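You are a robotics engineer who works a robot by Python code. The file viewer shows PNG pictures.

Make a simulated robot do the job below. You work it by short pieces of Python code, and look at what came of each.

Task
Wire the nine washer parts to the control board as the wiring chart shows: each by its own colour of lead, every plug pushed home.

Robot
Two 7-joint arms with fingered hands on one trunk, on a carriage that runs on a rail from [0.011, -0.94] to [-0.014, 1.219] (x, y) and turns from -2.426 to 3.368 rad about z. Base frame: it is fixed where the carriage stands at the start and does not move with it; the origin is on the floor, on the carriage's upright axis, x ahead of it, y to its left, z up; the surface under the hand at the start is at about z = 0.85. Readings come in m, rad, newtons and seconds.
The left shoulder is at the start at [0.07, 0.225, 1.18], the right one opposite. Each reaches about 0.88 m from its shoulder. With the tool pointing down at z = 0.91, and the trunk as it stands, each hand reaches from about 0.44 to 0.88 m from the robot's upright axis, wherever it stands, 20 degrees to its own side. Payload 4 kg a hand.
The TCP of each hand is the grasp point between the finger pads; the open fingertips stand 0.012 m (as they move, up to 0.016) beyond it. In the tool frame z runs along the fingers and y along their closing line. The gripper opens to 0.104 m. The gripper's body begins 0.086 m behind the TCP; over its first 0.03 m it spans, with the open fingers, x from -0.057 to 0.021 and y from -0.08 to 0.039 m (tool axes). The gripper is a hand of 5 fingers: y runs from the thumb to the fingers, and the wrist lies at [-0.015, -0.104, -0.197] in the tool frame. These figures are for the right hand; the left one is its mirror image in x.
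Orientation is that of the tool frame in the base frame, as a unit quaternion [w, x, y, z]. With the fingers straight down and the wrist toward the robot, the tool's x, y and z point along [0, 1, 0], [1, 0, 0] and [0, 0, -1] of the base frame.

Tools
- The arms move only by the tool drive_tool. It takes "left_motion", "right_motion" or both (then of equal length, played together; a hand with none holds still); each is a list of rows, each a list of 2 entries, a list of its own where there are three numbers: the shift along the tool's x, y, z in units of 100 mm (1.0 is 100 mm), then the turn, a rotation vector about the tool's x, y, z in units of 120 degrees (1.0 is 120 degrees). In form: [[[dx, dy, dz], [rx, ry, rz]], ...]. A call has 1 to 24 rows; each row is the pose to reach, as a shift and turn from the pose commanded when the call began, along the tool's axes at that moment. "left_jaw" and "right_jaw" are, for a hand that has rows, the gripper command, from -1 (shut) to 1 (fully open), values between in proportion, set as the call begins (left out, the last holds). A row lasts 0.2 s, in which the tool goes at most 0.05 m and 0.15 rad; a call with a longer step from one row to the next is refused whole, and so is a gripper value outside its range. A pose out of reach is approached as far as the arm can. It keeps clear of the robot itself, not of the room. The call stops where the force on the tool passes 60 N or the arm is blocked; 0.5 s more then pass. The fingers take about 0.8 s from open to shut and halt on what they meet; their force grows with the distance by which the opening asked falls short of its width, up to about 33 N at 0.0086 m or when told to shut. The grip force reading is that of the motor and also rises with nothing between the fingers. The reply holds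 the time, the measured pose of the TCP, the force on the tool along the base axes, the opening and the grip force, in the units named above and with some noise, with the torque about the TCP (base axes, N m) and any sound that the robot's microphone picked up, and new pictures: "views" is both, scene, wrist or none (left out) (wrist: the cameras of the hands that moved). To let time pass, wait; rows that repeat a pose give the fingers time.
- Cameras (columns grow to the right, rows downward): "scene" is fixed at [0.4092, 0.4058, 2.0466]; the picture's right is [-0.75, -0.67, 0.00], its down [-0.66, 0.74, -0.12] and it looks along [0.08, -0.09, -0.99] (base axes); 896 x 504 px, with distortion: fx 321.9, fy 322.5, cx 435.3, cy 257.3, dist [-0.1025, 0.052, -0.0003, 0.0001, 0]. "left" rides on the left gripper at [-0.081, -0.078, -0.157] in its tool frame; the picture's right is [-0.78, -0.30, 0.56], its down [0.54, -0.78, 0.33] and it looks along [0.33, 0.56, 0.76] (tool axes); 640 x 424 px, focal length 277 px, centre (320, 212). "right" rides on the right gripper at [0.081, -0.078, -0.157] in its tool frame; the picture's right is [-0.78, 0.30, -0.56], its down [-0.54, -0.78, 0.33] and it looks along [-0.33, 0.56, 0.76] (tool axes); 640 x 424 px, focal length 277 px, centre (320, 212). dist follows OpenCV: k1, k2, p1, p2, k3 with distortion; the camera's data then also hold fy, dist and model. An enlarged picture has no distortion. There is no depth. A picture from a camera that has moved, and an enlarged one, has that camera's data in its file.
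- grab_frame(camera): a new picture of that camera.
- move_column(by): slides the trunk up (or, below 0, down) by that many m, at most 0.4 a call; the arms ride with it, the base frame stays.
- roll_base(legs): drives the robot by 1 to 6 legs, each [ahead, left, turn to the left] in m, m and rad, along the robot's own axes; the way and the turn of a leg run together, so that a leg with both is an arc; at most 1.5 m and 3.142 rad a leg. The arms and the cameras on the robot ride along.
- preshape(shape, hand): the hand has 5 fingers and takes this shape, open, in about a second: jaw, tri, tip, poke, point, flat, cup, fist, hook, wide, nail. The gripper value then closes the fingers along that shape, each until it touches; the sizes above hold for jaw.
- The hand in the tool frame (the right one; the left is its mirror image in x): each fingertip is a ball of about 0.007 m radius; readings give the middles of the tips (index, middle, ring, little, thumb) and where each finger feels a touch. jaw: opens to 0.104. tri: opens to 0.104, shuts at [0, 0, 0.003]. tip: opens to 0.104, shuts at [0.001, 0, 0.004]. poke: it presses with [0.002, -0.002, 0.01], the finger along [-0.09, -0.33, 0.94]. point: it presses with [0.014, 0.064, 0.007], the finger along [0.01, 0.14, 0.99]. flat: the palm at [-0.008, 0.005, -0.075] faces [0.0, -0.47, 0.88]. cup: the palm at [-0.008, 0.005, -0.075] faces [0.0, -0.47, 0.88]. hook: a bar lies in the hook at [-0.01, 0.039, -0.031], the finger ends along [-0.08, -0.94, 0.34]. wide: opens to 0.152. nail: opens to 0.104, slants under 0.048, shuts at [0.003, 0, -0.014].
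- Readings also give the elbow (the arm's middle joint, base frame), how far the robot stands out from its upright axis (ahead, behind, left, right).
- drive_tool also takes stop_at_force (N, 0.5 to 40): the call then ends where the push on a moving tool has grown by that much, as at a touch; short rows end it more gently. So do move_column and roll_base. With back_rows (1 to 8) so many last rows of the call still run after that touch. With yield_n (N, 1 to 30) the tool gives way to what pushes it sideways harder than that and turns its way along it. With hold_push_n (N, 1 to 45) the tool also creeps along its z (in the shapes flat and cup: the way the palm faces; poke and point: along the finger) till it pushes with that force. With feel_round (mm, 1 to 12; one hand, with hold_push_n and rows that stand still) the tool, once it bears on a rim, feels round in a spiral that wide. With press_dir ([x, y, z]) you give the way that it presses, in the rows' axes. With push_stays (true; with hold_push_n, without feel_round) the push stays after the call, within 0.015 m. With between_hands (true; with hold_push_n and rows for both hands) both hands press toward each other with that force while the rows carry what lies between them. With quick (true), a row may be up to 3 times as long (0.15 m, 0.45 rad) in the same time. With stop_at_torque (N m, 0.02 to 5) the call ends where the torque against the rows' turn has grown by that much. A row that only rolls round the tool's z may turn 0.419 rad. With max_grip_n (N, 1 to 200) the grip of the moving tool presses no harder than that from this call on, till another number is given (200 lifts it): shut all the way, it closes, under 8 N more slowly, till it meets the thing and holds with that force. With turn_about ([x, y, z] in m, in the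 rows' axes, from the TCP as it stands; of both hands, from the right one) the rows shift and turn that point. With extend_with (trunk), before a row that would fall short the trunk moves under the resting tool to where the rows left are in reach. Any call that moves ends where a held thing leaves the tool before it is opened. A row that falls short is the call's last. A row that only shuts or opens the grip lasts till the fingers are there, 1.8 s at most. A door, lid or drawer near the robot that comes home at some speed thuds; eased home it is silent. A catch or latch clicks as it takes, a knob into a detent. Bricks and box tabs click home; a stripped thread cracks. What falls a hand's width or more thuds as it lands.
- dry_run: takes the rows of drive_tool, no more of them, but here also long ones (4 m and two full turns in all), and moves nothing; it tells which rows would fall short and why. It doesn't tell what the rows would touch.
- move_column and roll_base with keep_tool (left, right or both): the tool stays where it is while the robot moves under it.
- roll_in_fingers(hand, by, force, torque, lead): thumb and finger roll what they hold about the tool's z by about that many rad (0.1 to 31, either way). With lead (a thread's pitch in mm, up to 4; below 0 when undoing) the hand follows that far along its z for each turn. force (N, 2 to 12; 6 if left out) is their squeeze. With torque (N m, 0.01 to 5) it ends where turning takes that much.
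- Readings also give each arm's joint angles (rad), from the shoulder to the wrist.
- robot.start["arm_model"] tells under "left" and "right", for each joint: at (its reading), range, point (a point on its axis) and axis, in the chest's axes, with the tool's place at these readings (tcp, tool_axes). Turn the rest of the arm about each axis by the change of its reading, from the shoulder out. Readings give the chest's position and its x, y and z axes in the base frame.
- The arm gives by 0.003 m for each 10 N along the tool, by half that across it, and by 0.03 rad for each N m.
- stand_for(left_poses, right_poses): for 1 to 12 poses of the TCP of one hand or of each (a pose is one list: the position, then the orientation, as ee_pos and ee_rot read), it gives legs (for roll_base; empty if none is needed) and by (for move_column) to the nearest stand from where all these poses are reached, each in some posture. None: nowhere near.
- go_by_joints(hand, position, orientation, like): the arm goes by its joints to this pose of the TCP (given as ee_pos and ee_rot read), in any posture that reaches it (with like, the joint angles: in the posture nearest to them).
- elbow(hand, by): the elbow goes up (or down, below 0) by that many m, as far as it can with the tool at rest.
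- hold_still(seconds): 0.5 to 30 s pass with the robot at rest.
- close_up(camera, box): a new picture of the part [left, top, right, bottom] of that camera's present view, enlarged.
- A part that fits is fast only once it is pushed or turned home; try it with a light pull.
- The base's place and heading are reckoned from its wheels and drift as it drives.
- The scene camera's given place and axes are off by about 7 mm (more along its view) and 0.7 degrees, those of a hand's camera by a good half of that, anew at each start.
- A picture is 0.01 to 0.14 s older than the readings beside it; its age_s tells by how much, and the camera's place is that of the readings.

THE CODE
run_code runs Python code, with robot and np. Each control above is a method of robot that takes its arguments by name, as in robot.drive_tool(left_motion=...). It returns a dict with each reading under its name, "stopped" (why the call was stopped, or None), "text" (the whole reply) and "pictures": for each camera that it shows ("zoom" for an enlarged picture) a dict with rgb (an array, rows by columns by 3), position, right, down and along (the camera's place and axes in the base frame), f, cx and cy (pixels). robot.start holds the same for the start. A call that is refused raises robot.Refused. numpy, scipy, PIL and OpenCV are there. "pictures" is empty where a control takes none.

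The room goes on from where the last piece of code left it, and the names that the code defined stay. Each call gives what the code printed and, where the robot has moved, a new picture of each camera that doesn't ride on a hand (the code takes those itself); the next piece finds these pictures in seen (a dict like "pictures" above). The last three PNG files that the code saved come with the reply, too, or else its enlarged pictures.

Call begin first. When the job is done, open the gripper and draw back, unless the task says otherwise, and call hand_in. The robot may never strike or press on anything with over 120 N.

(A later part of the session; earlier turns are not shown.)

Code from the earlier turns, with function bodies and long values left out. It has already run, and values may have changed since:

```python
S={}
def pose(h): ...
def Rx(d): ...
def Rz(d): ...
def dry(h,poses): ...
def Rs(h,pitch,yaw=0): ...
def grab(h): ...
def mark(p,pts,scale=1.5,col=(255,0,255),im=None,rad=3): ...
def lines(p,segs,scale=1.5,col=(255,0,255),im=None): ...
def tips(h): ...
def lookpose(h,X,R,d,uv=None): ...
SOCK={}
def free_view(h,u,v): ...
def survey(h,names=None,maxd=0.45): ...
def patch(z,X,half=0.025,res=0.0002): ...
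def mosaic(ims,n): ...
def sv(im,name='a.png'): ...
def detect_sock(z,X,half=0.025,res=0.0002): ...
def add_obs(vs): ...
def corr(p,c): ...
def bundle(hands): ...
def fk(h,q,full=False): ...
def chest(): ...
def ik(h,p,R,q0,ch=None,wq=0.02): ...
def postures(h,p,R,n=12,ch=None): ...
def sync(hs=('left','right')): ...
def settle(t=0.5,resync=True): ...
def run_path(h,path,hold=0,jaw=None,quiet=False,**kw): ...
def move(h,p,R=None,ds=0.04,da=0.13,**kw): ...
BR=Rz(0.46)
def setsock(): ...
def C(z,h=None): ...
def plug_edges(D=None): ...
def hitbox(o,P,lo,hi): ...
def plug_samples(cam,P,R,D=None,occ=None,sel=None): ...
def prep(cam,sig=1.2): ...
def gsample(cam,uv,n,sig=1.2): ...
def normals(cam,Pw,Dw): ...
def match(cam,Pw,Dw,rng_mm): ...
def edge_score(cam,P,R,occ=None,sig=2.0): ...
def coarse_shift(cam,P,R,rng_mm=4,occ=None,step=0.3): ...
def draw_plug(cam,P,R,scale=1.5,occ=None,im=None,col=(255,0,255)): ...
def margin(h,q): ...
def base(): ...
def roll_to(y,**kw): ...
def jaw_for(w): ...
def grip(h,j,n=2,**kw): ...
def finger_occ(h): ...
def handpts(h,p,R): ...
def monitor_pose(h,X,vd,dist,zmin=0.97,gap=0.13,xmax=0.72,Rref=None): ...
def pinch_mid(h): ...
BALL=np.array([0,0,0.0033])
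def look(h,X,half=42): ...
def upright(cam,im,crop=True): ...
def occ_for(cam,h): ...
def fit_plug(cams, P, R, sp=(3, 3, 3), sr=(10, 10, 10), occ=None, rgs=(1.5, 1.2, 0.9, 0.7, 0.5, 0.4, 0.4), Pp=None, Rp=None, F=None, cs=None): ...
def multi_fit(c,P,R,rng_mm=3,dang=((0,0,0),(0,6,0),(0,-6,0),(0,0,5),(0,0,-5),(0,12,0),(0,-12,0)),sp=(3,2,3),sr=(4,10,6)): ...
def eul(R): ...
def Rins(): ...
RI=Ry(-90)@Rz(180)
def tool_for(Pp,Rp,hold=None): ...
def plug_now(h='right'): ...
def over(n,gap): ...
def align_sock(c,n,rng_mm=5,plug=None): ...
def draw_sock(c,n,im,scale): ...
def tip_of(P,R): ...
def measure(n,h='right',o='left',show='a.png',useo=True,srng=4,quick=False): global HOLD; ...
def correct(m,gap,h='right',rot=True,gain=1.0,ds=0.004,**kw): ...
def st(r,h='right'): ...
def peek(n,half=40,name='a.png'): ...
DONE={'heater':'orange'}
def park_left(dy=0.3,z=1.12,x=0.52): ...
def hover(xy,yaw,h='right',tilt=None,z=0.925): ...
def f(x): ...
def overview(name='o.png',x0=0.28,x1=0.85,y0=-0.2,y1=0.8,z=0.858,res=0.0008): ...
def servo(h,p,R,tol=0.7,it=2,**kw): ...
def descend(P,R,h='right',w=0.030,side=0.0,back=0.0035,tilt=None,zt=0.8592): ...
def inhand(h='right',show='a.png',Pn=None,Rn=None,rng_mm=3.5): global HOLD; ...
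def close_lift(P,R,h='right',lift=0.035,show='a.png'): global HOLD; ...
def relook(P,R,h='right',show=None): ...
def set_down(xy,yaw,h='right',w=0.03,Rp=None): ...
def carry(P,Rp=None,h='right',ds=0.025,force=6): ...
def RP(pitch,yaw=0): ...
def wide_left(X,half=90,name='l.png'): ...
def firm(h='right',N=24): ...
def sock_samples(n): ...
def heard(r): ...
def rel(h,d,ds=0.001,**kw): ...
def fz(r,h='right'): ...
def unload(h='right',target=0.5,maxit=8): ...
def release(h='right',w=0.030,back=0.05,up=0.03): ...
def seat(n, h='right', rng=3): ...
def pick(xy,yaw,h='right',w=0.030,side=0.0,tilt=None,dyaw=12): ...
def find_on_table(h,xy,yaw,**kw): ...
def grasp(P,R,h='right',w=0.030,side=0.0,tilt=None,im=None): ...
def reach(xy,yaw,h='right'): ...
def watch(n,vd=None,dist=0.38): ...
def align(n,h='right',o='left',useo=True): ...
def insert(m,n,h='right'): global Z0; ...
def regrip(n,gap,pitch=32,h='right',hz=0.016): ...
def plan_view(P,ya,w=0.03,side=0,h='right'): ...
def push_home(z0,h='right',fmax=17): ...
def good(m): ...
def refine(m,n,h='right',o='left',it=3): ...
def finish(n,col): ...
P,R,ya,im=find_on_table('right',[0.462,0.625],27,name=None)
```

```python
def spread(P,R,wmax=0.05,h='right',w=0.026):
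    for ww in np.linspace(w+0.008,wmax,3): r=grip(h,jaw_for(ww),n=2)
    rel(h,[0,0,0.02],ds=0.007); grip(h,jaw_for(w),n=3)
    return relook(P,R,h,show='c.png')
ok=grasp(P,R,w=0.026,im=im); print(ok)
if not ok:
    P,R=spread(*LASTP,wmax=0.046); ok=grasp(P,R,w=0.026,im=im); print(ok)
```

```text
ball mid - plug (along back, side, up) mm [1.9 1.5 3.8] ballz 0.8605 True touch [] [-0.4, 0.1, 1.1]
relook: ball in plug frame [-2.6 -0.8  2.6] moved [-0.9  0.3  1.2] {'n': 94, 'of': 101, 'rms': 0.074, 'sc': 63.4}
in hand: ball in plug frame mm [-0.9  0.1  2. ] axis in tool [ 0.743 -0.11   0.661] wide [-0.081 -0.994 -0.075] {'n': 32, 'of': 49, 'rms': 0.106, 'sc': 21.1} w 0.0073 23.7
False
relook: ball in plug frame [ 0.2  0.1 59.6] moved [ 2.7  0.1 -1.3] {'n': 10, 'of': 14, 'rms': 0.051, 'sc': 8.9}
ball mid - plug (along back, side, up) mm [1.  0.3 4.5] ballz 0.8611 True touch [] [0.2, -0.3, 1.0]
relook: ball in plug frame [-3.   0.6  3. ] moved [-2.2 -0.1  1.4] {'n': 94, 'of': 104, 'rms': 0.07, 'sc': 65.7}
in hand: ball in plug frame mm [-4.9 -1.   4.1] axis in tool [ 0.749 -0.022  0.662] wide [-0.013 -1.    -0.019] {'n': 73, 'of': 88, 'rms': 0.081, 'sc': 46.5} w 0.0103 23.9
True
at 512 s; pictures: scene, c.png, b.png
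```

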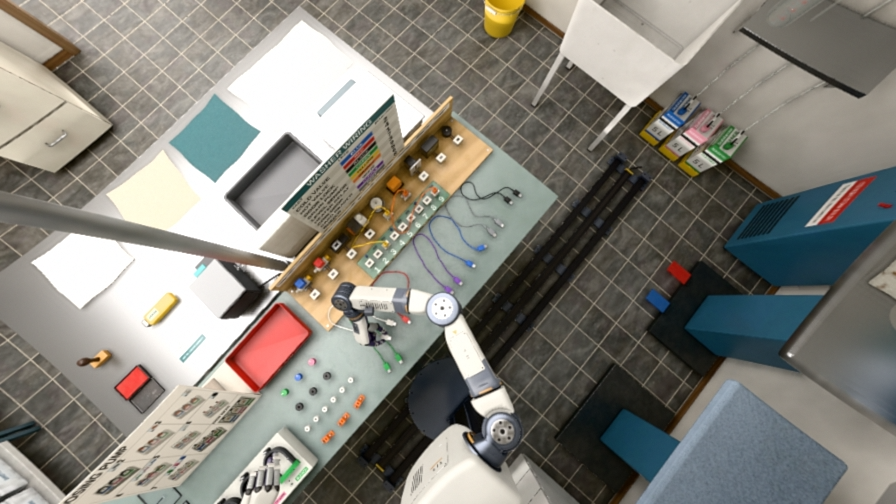

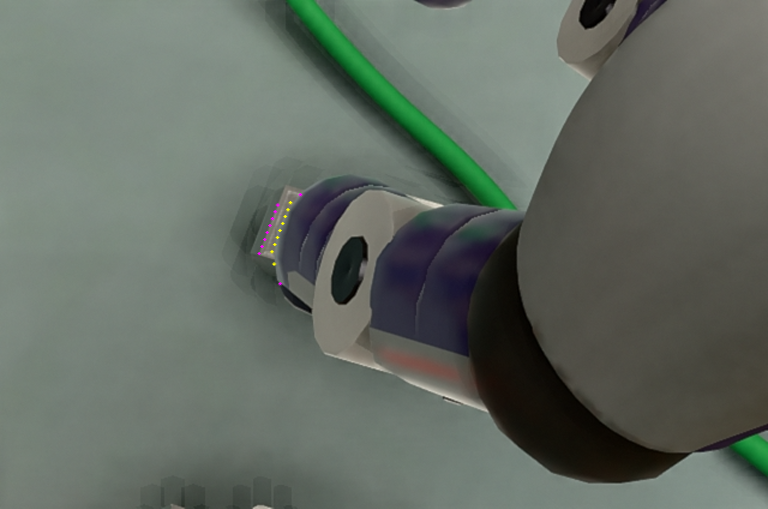

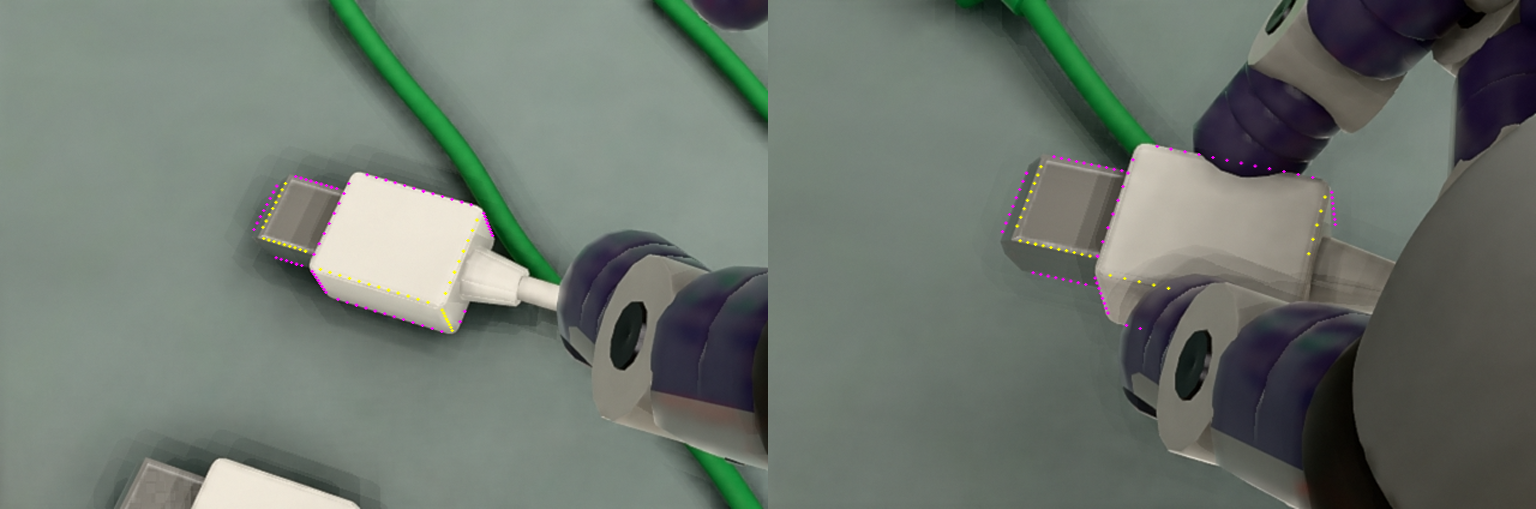

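```python
carry([0.47,0.61,0.96],RP(10,15),force=None); settle(); c=look('right',pose('right')[0],110); sv(c['rgb'],'c.png'); im=inhand(show='b.png'); print(S['right_fingertips'],S.get('right_touch'))
```

```text
in hand: ball in plug frame mm [-5.1  3.4  3.2] axis in tool [ 0.757 -0.034  0.653] wide [-0.027 -0.999 -0.021] {'n': 70, 'of': 87, 'rms': 0.096, 'sc': 45.9} w 0.0103 24.1
[[-0.0004, 0.0139, 0.0043], [-0.0088, -0.0019, -0.0589], [-0.0249, -0.0041, -0.0652], [-0.0367, -0.0058, -0.0709], [-0.001, -0.0123, 0.0033]] [[-0.0001, 0.0113, 0.0039], None, None, None, [-0.0014, -0.0072, 0.003]]
at 514 s; pictures: scene, c.png, b.png
```

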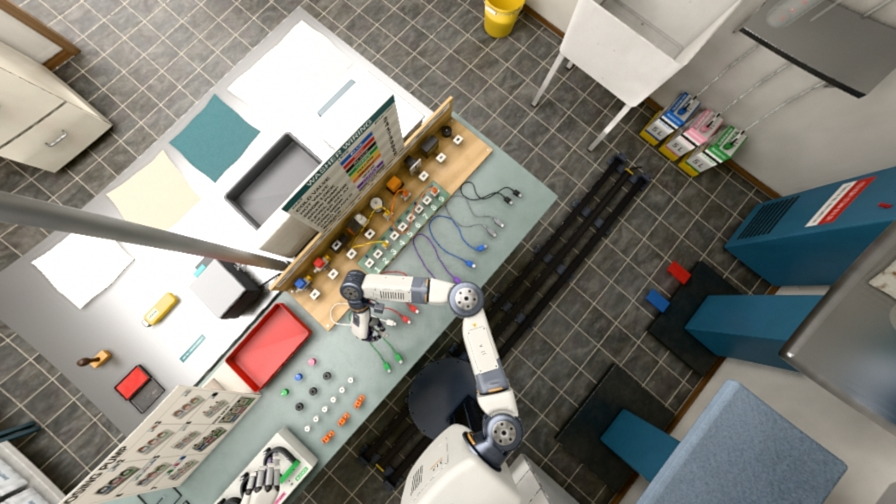

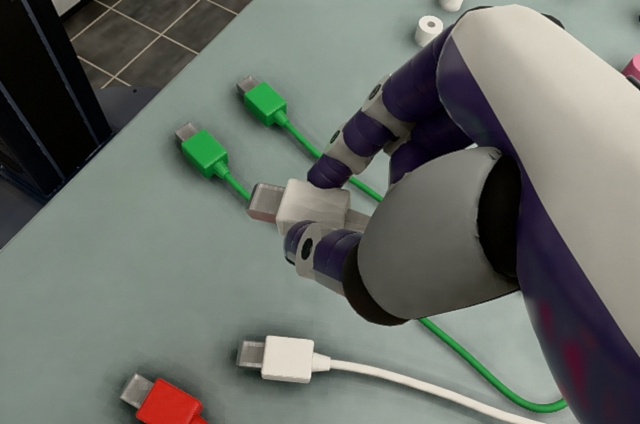

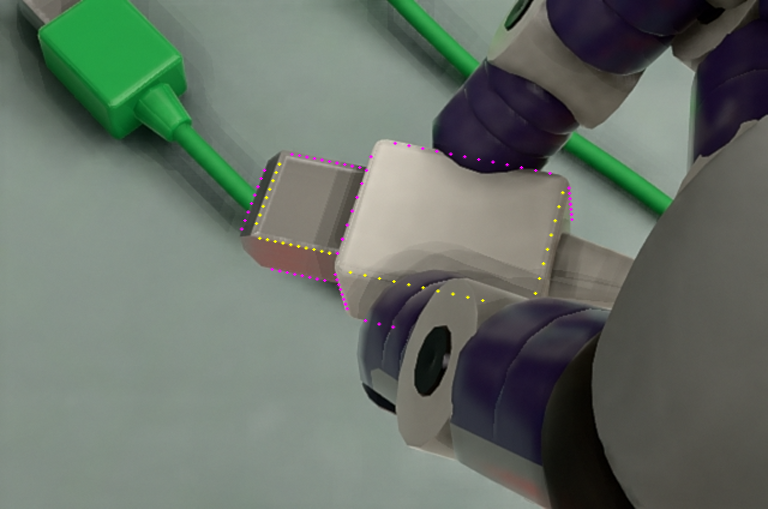

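```python
carry([0.50,0.60,1.05],RP(40,0),force=None)
roll_to(0.42)
carry([0.58,0.292,1.04],RP(90,0),force=None)
n='p5'; carry(over(n,0.06),BR@RI,force=None)
watch(n); overview(y0=0.0,y1=0.8); wide_left(SOCK[n]+[0.0,0,0.04],110)
```

```text
monitor (0, -30, 40) [0.7134 0.5071 1.0316] [ 1.3   0.7  -1.35  1.36 -0.77  0.43  1.48]
at 529 s; pictures: scene, o.png, l.png
```

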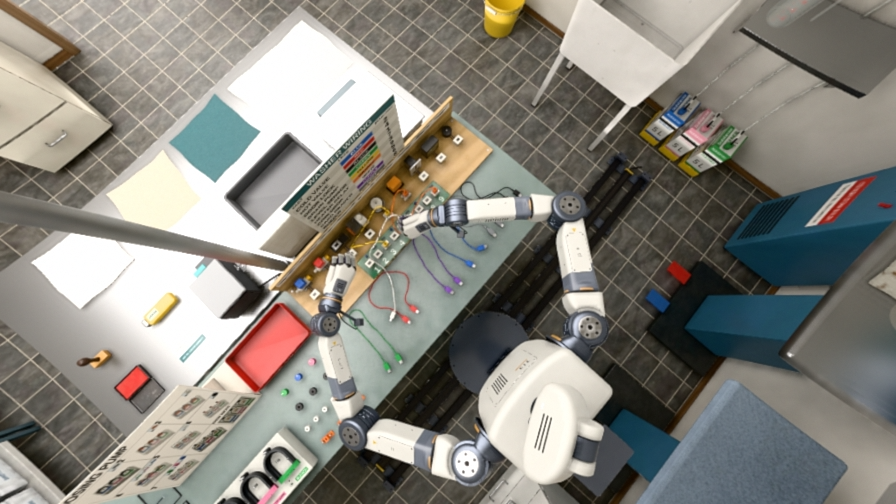

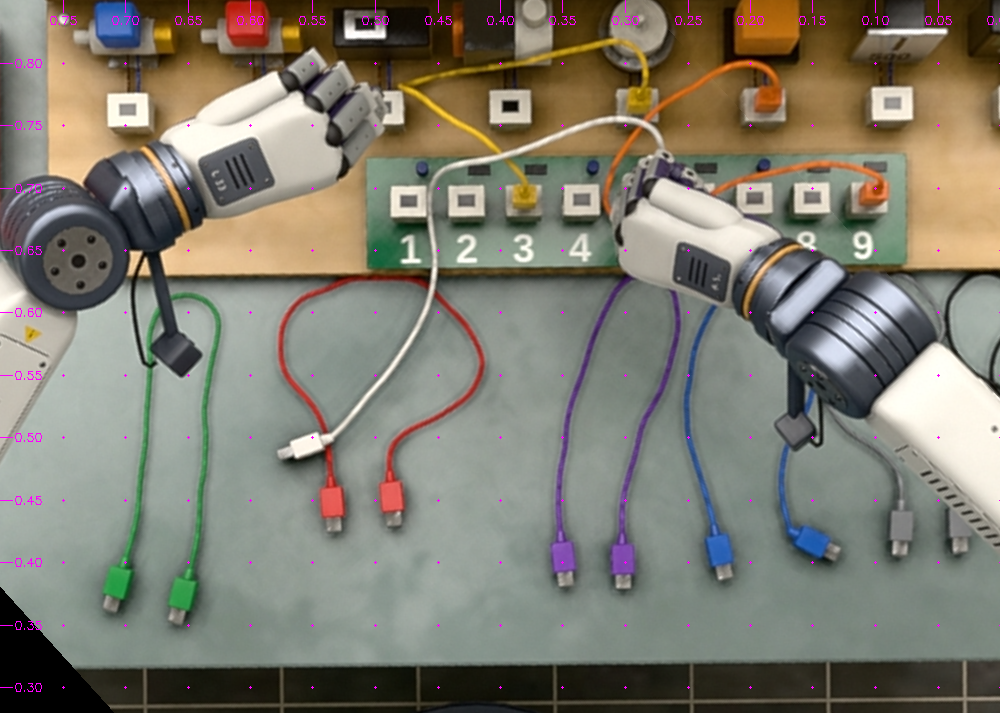

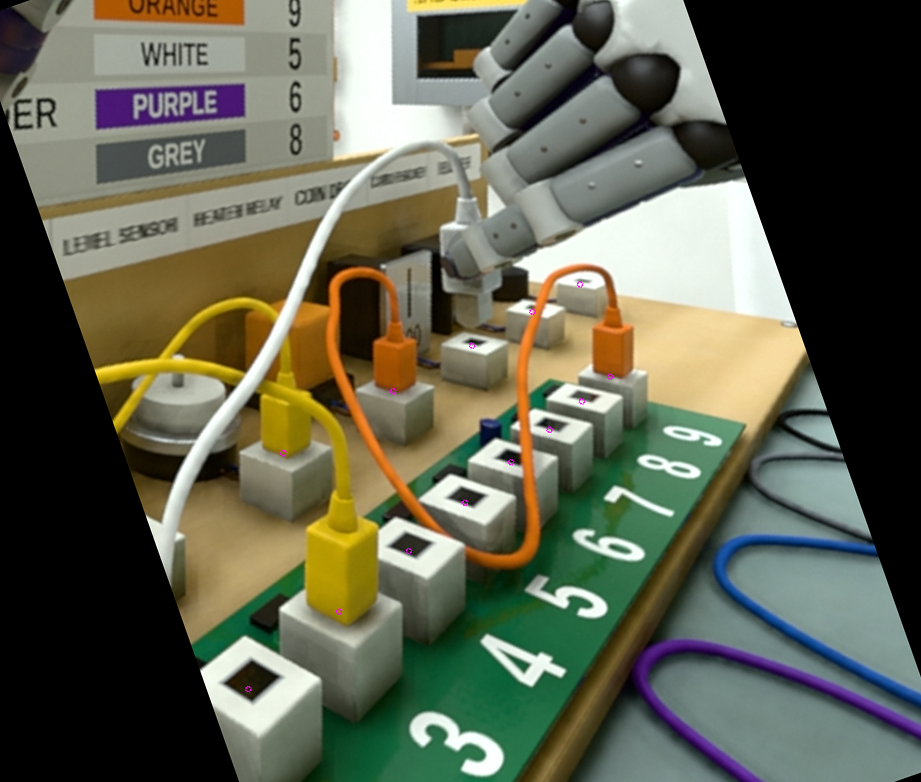

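```python
def do_insert(n):
    m=align(n); m=refine(m,n)
    if not good(m): print('NOT GOOD'); return m
    print(insert(m,n)); peek(n,name='c.png'); return m
m=do_insert(n)
```

```text
in hand: ball in plug frame mm [-4.4  0.   4.7] axis in tool [ 0.769 -0.04   0.638] wide [-0.027 -0.999 -0.03 ] {'n': 79, 'of': 84, 'rms': 0.094, 'sc': 48.0} w 0.0101 23.8
p5 tip off mm [-2.37  0.73 10.43] ang [-0.9  1.9 -0.4] {'n': 135, 'of': 152, 'rms': 0.085, 'sc': 95.4, 't': np.float64(-0.5)} sock [([0.0, -0.6, -1.6], 0.22), ([-0.4, -0.6, 2.0], 0.21)]
p5 tip off mm [-0.02 -0.64  5.5 ] ang [-1.2 -0.2  0.8] {'n': 134, 'of': 146, 'rms': 0.085, 'sc': 92.9, 't': np.float64(0.0)} sock [([-0.1, 0.4, 0.7], 0.2), ([-0.4, -0.6, 1.9], 0.18)]
pos [0.676, 0.2914, 0.9099] F [-0.6, 0.2, 1.6] None M [-0.01, 0.0, -0.02] w 0.0101 24.3 []
entered 8.4
  push depth 9.0 F [-0.92 -0.7   8.8 ] thumb dx -2.7 [] 
  push depth 14.7 F [-0.29 -1.13  9.36] thumb dx -2.5 ['heard: snap'] 
  push depth 14.2 F [-0.58 -0.69 13.43] thumb dx -2.6 [] 
(True, np.float64(14.19999999999999))
at 544 s; pictures: scene, b.png, a.png, c.png
```

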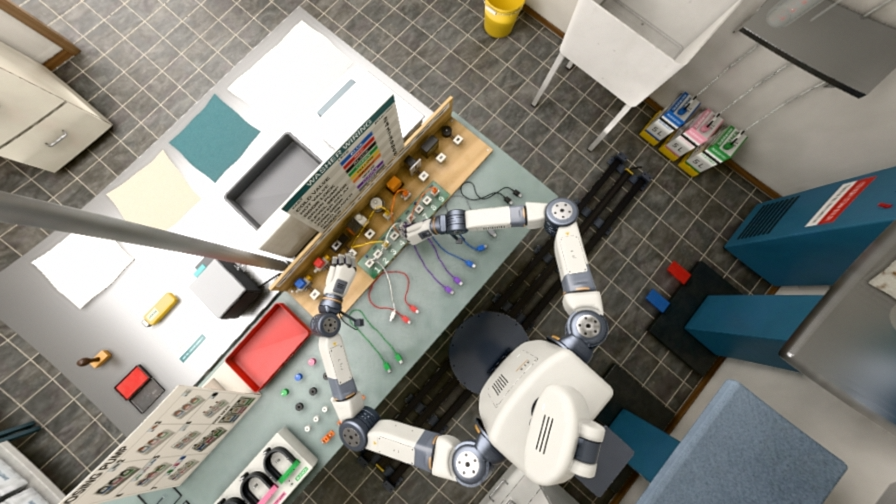

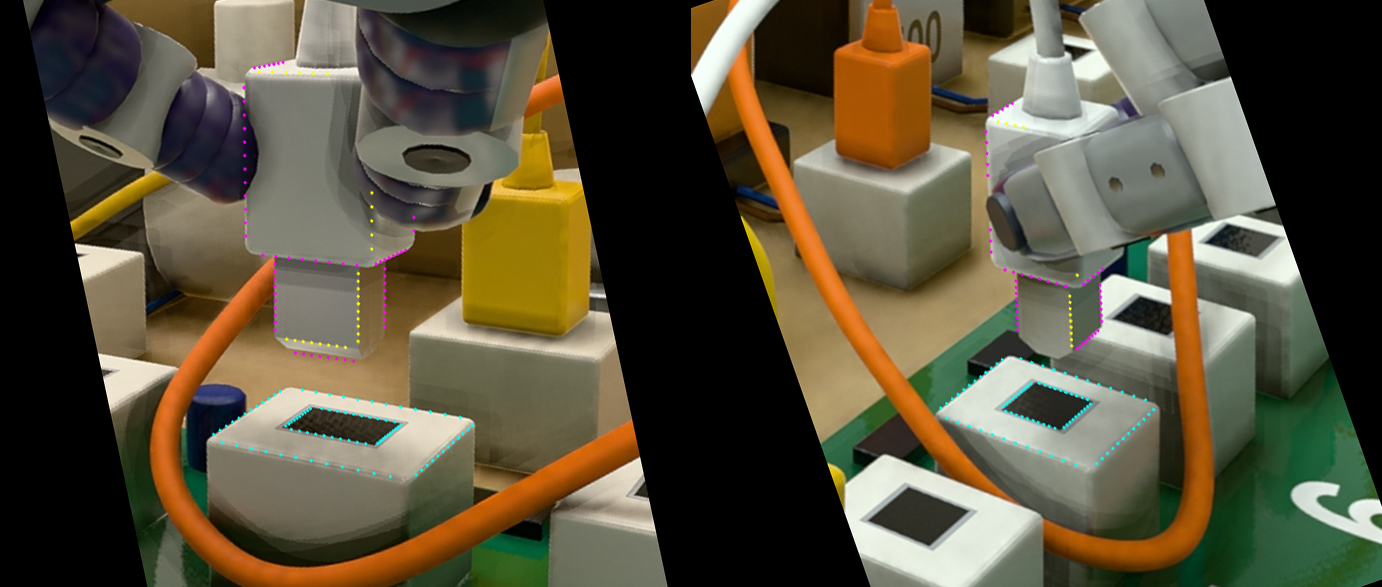

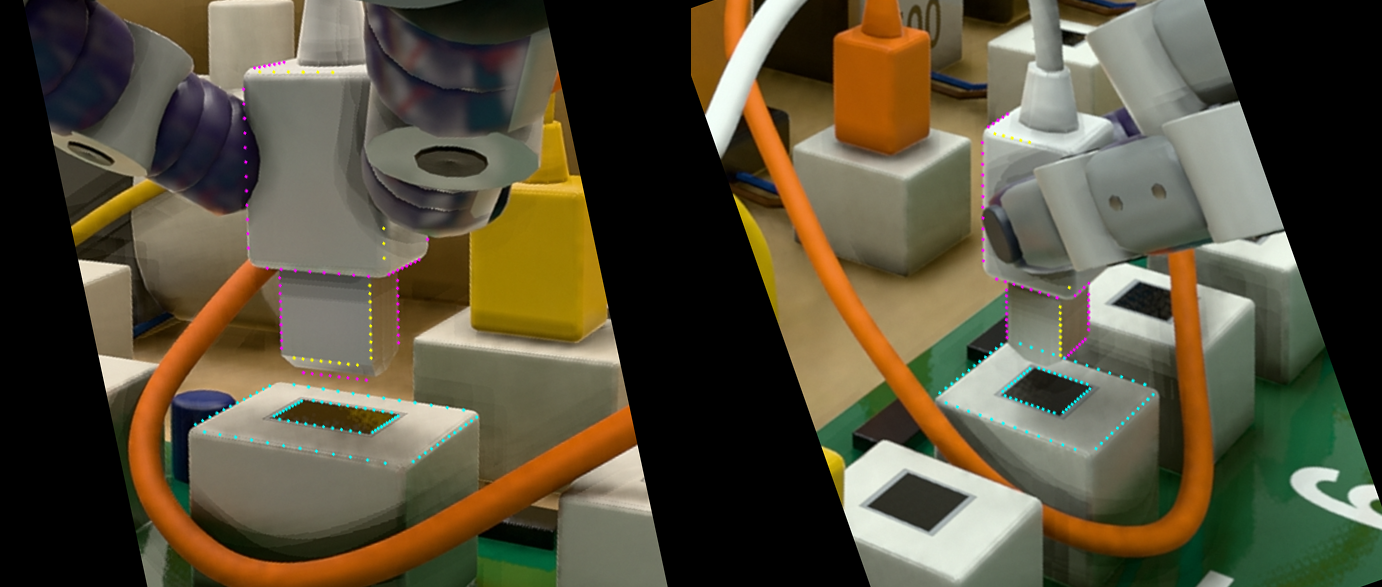

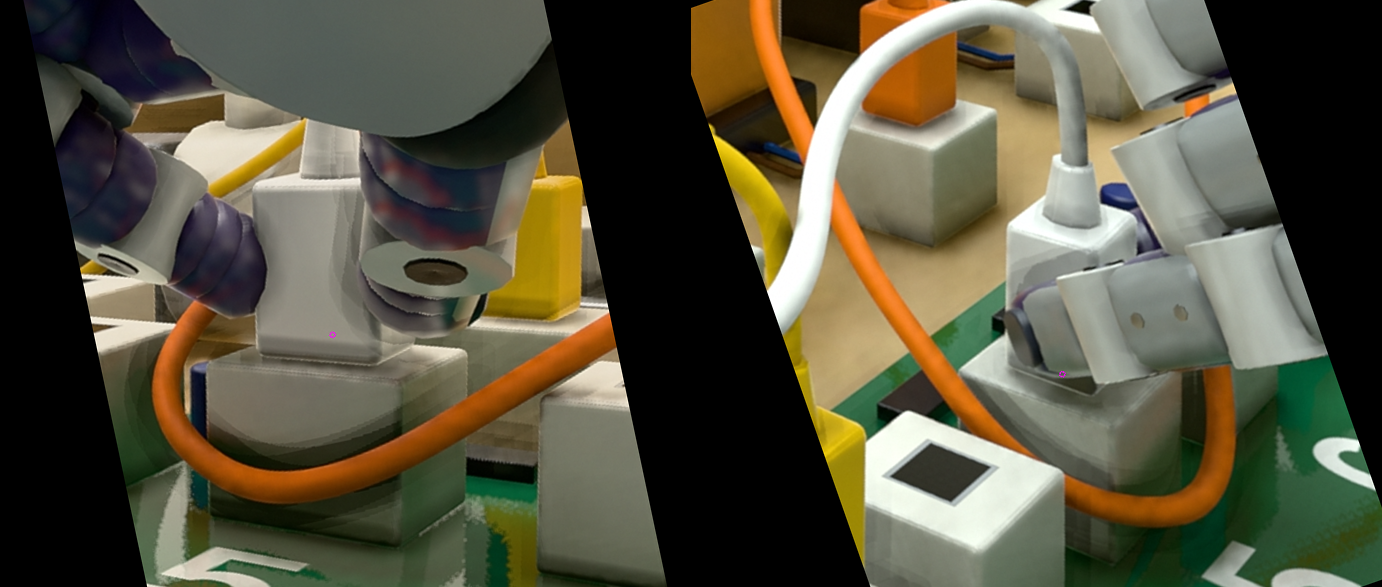

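```python
finish('p5','white')
park_left(dy=0.3,x=0.45,z=1.15); move('right',[0.55,0.25,1.08],Rs('right',10)); roll_to(0.60)
move('right',[0.52,0.50,1.0],Rs('right',-20,-50)); settle()
X=np.array([0.493,0.556,0.858]); c=look('right',X,50); c2=look('left',X,36)
sv(mosaic([upright(c,mark(c,[X],1.2)),upright(c2,mark(c2,[X],1.2)),patch(c,X,0.05,0.0002)],3),'b.png')
```

```text
unload 0.9043 7.39 []
  unload 0.9049 3.66 []
  unload 0.905 1.69 []
p5 seat: plug offset mm [-0.1  0.2 -0.1] {'n': 73, 'of': 75, 'rms': 0.08, 'sc': 49.5} 0.17
p5 seat: plug offset mm [-0.1  0.   0.1] {'n': 64, 'of': 70, 'rms': 0.084, 'sc': 42.3} 0.15
at 566 s; pictures: scene, a.png
```

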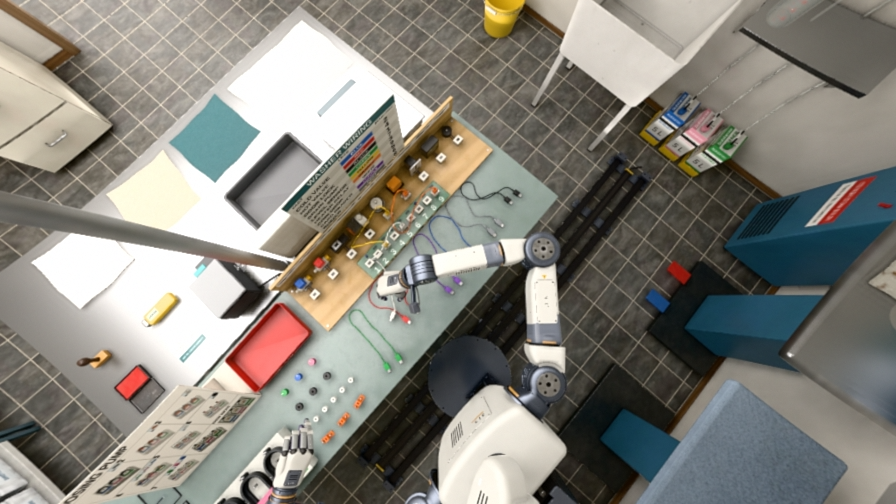

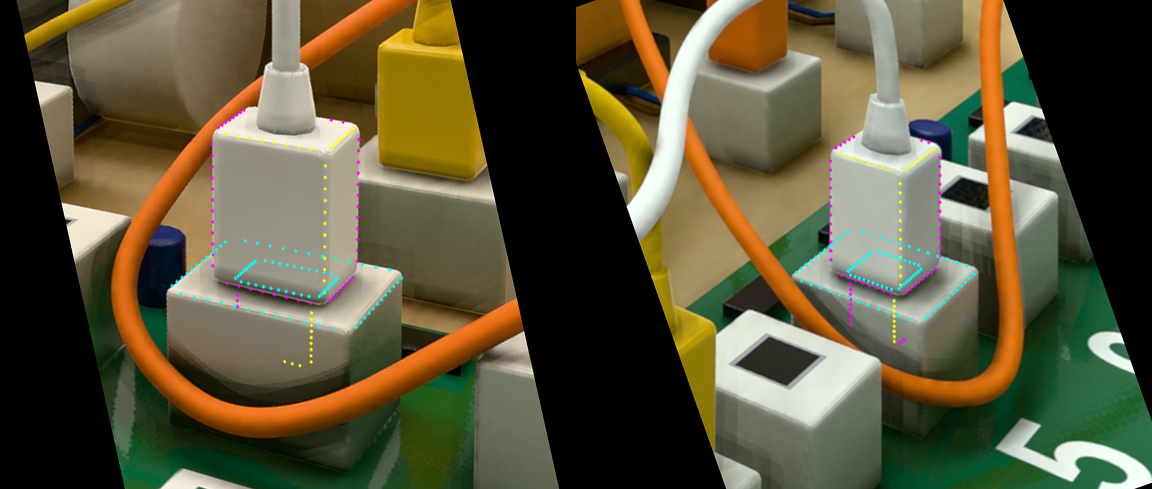

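```python
sv(mosaic([upright(c,mark(c,[X],1.2)),patch(c,X,0.05,0.0002)],2),'b.png'); sv(upright(c2,mark(c2,[X],1.2)),'c.png')
```

```text
at 566 s; pictures: b.png, c.png
```

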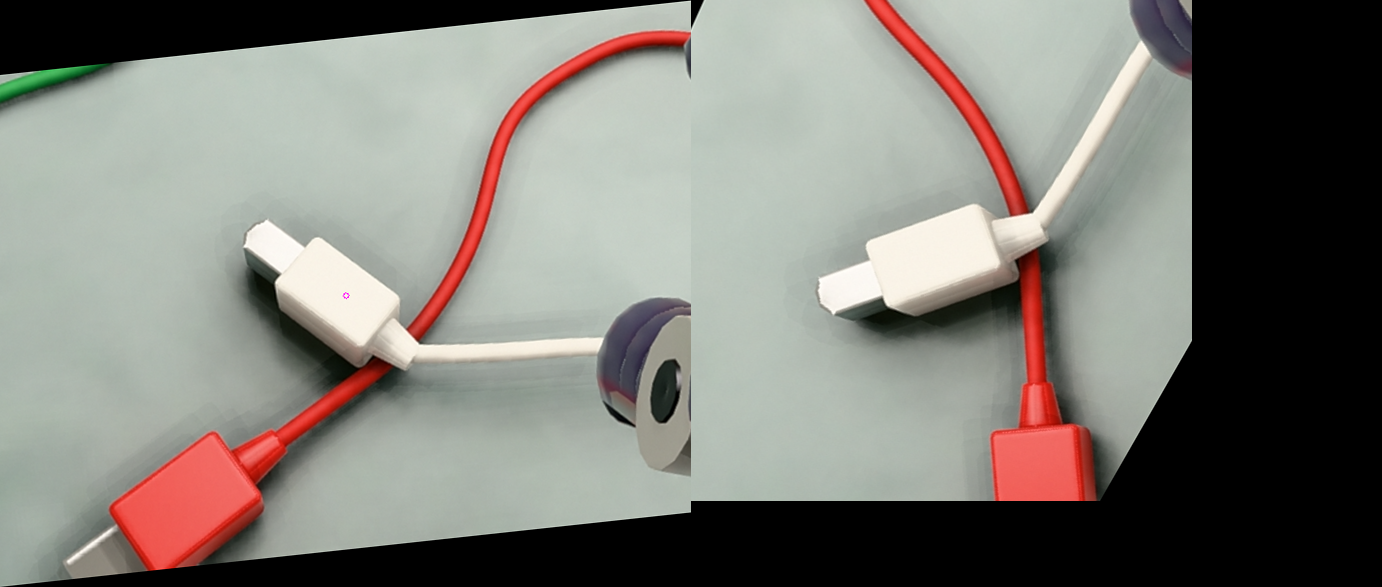

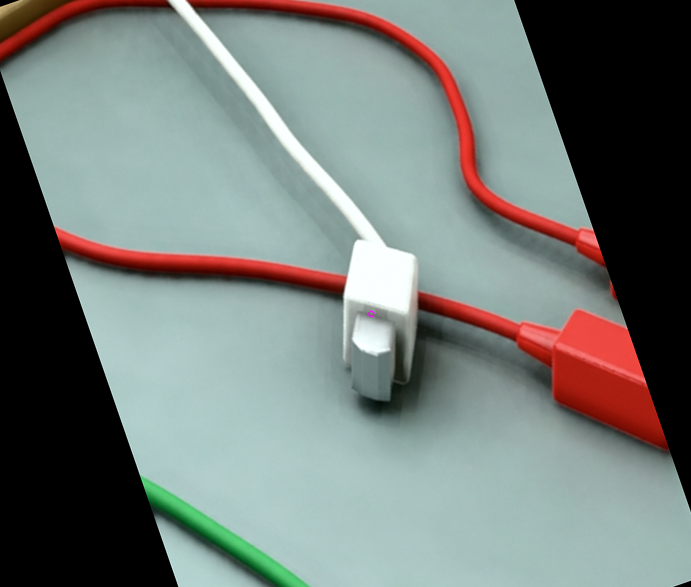

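```python
reach([0.493,0.556],-74); hover([0.493,0.556],-74)
P,R,ya,im=find_on_table('right',[0.493,0.556],-74,name=None,z=0.8584,roll=90); sv(mosaic([im,plan_view(P,ya,0.024)],2)); print(S['right_joint angles'])
```

```text
every row is in reach
plug [0.4911 0.5579 0.8587] yaw -70.9 [109.1   0.6  90.6] {'n': 77, 'of': 102, 'rms': 0.089, 'sc': 54.9} 0.139
[1.281, 0.995, -1.606, 1.934, 1.312, -0.48, 0.929]
at 570 s; pictures: scene, a.png
```

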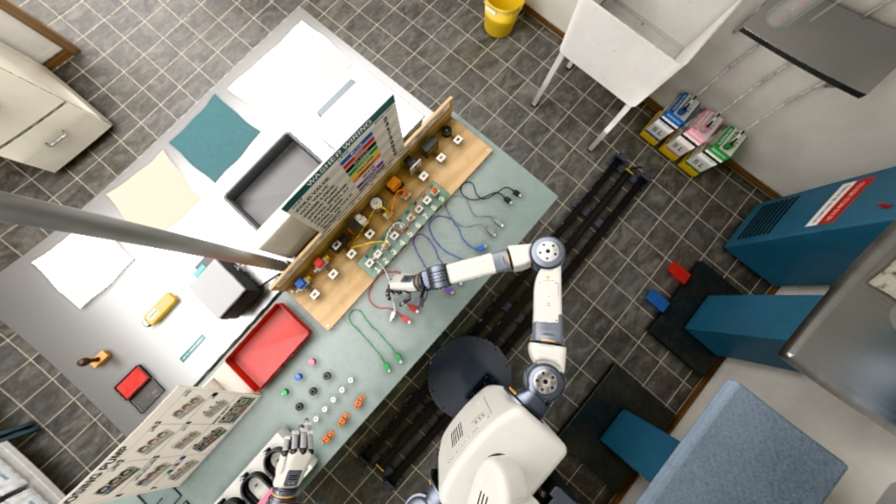

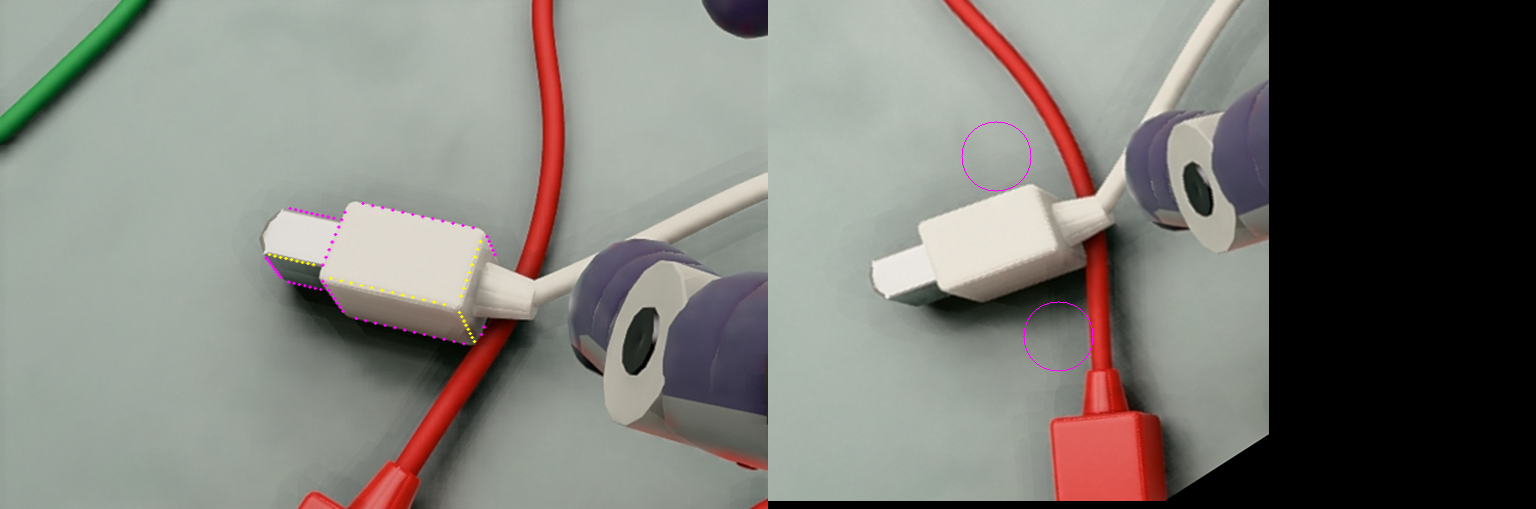

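```python
bz=descend(P,R,w=0.024,back=0.0,tilt=25)
r=grip('right',-1,n=4,max_grip_n=10); st(r)
pT,RT=pose('right'); t=RT.T@(P-pT); t[1]=-0.0007; HOLD=(t,RT.T@R)
rel('right',[0,0,0.04],ds=0.008); settle(); inhand(show='b.png')
carry([0.47,0.48,0.95],Rz(180-45)@Rx(90),force=None); carry([0.46,0.42,0.93],Rz(180-25)@Rx(90),force=None)
Pn=set_down([0.46,0.42],-25,Rp=Rz(180-25)@Rx(90),w=0.045); settle(); print(Pn)
c=look('right',Pn,60); sv(mark(c,[Pn],1.3),'c.png')
```

```text
ball mid - plug (along back, side, up) mm [0.2 0.1 0.4] ballz 0.8591 True touch [4] [0.4, -0.4, -0.1]
pos [0.4931, 0.5559, 0.8623] F [0.2, 0.6, -0.8] [0.15, 0.02, 0.24] M [-0.01, 0.01, -0.02] w 0.011 4.7 []
in hand: ball in plug frame mm [ 2.1  1.7 -0.7] axis in tool [ 0.877 -0.001  0.48 ] wide [ 0.48  -0.021 -0.877] {'n': 60, 'of': 71, 'rms': 0.085, 'sc': 46.9} w 0.011 4.6
[0.4605 0.4222 0.8587]
at 592 s; pictures: scene, b.png, c.png
```

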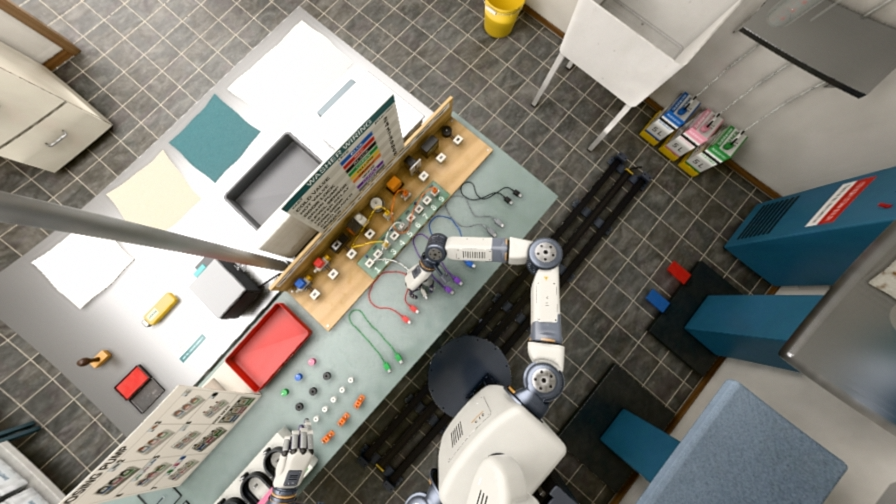

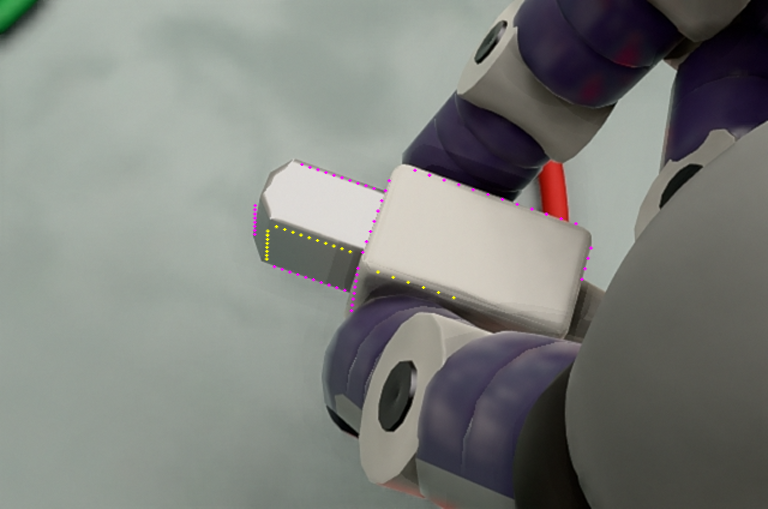

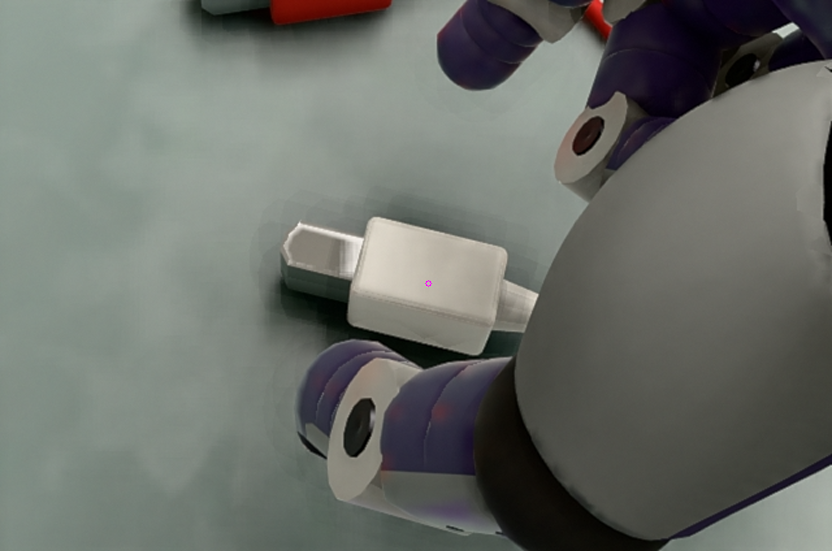

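```python
def topple(P,R,h='right'):
    ya=np.degrees(np.arctan2(-R[1,0],-R[0,0])); Rg=Rs(h,-25,ya); yt=Rg[:,1]
    G=P-yt*0.012; G[2]=0.8495+0.014
    move(h,G+[0,0,0.02]-Rg@BALL,Rg,ds=0.01,jaw=jaw_for(0.045)); servo(h,G+[0,0,0.02]-Rg@BALL,Rg,it=1); rel(h,[0,0,-0.02],ds=0.005,stop_at_force=3)
    rel(h,-yt*0.004,ds=0.002); rel(h,-yt*0.017+[0,0,0.008],ds=0.002,stop_at_force=4); rel(h,[0,0,0.03],ds=0.01); settle()
    return P-yt*0.0155,ya
P,R=relook(Pn,Rz(180-25)@Rx(90))
P2,ya=topple(P,R)
hover(P2[:2],ya); P,R,ya,im=find_on_table('right',P2[:2],ya,name=None,dyaw=18); sv(mosaic([im,plan_view(P,ya,0.03)],2))
```

```text
relook: ball in plug frame [ 0.3 31.7  0.9] moved [-0.3 -0.6 -1.5] {'n': 68, 'of': 90, 'rms': 0.098, 'sc': 54.6}
plug [0.4553 0.406  0.8564] yaw -7.2 [172.8   0.3   1.2] {'n': 77, 'of': 90, 'rms': 0.086, 'sc': 45.1} 0.102
at 601 s; pictures: scene, a.png
```

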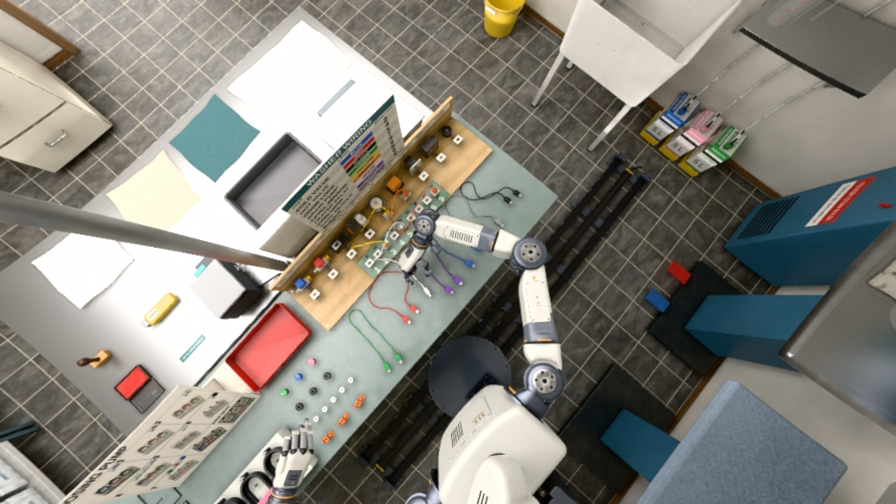

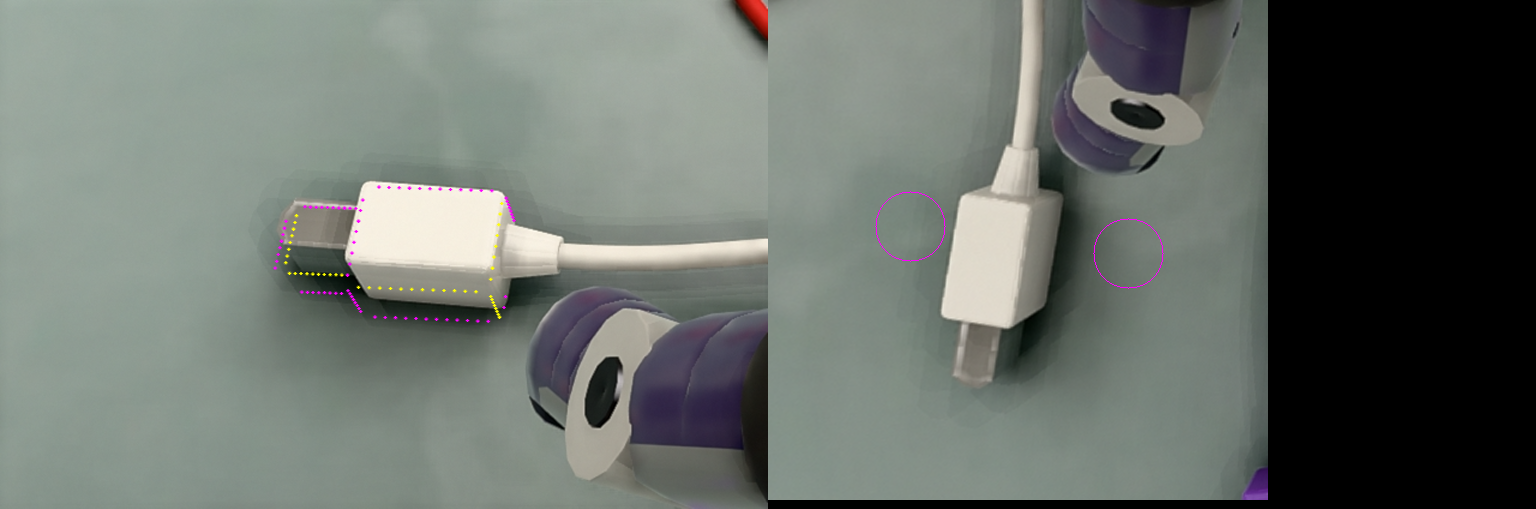

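```python
P,R,ya,im=find_on_table('right',[0.455,0.408],-7,name='b.png',z=0.8584,roll=90)
bz=descend(P,R,w=0.024,back=0.0,tilt=10)
r=grip('right',-1,n=4,max_grip_n=10); st(r)
pT,RT=pose('right'); t=RT.T@(P-pT); t[1]=-0.0007; HOLD=(t,RT.T@R)
rel('right',[0,0,0.05],ds=0.008); settle()
Rp=Rz(-15)@Rx(52)@Rz(180)@Rx(90); p,Rt=tool_for(np.array([0.46,0.425,0.905]),Rp)
print(handpts('right',p,Rt)); print(dry('right',[(p,Rt),(p-[0,0,0.035],Rt)])['text'])
q,e,ea,pts=ik('right',p-[0,0,0.035],Rt,np.array(S['right_joint angles']),wq=0.1); print(q,pts)
```

```text
plug [0.456  0.4064 0.8589] yaw -9.7 [170.3   0.3  91.1] {'n': 76, 'of': 99, 'rms': 0.089, 'sc': 56.7} 0.134
ball mid - plug (along back, side, up) mm [-1.9  0.8  0.3] ballz 0.8591 True touch [] [0.2, 0.2, 0.0]
pos [0.4551, 0.4082, 0.8627] F [-0.2, -0.2, 0.2] [0.12, -0.12, 0.74] M [-0.02, -0.04, 0.01] w 0.0103 9.7 []
[[0.4614 0.4384 0.9209]
 [0.4552 0.4151 0.8889]
 [0.4632 0.4137 0.9635]
 [0.511  0.4021 0.9501]
 [0.5046 0.3364 0.9616]
 [0.4274 0.3418 0.8975]
 [0.451  0.2018 0.9396]
 [0.3614 0.2602 0.947 ]]
every row is in reach
right fingertips at the last pose, as now bent (base frame): [[0.459, 0.433, 0.879], [0.464, 0.373, 0.905], [0.48, 0.365, 0.904], [0.491, 0.359, 0.905], [0.456, 0.418, 0.86]]
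[ 0.1793  0.639  -0.2077  1.4828  2.2412 -1.3398 -1.4822] [[0.0633 0.4465 1.1928]
 [0.0634 0.3765 1.1928]
 [0.0781 0.3157 1.1122]
 [0.1321 0.1771 0.9254]
 [0.2349 0.1766 0.9079]
 [0.451  0.2013 0.9044]
 [0.4574 0.2559 0.9049]]
at 612 s; pictures: scene, b.png
```

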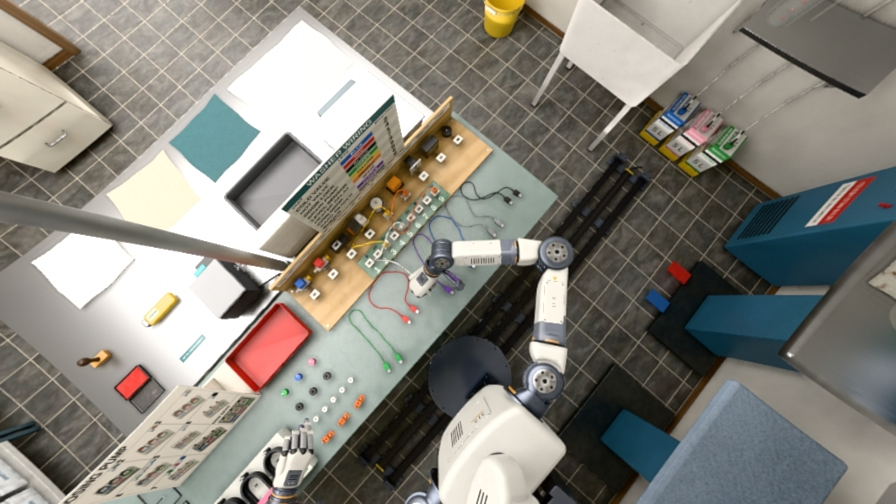

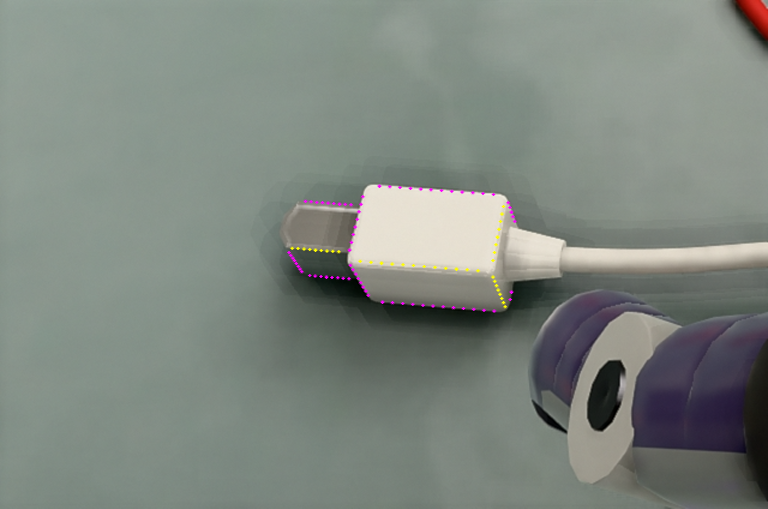

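```python
print(S['right_elbow'],S['right_joint angles'])
for yaw in [-10,10,30,-40]:
    Rp=Rz(yaw)@Rx(-50)@Rz(180)@Rx(90); p,Rt=tool_for(np.array([0.45,0.40,0.91]),Rp)
    print(yaw,dry('right',[(p,Rt),(p-[0,0,0.03],Rt)])['text'].split('\n')[0]); q,e,ea,pts=ik('right',p-[0,0,0.03],Rt,np.array(S['right_joint angles']),wq=0.1); print(q.round(2),round(e,1),pts[3],pts[5])
```

```text
[0.2412, 0.0915, 1.1416] [1.279, 1.051, -1.459, 1.806, 1.965, -1.073, -0.761]
-10 every row is in reach
[ 1.55  0.59 -1.85  1.68  1.6  -1.51 -0.18] 0.0 [0.3572 0.2047 1.1799] [0.5122 0.4693 1.0865]
10 every row is in reach
[ 1.56  0.58 -1.87  1.77  1.52 -1.51 -0.41] 0.0 [0.359  0.2077 1.183 ] [0.4847 0.4863 1.0865]
30 every row is in reach
[ 1.56  0.59 -1.89  1.89  1.42 -1.51 -0.65] 0.0 [0.3565 0.2032 1.1837] [0.4531 0.493  1.0865]
-40 every row is in reach
[ 1.51  0.65 -1.81  1.6   1.68 -1.49  0.18] 0.0 [0.3459 0.1874 1.1723] [0.5385 0.4289 1.0865]
at 612 s; pictures: scene
```

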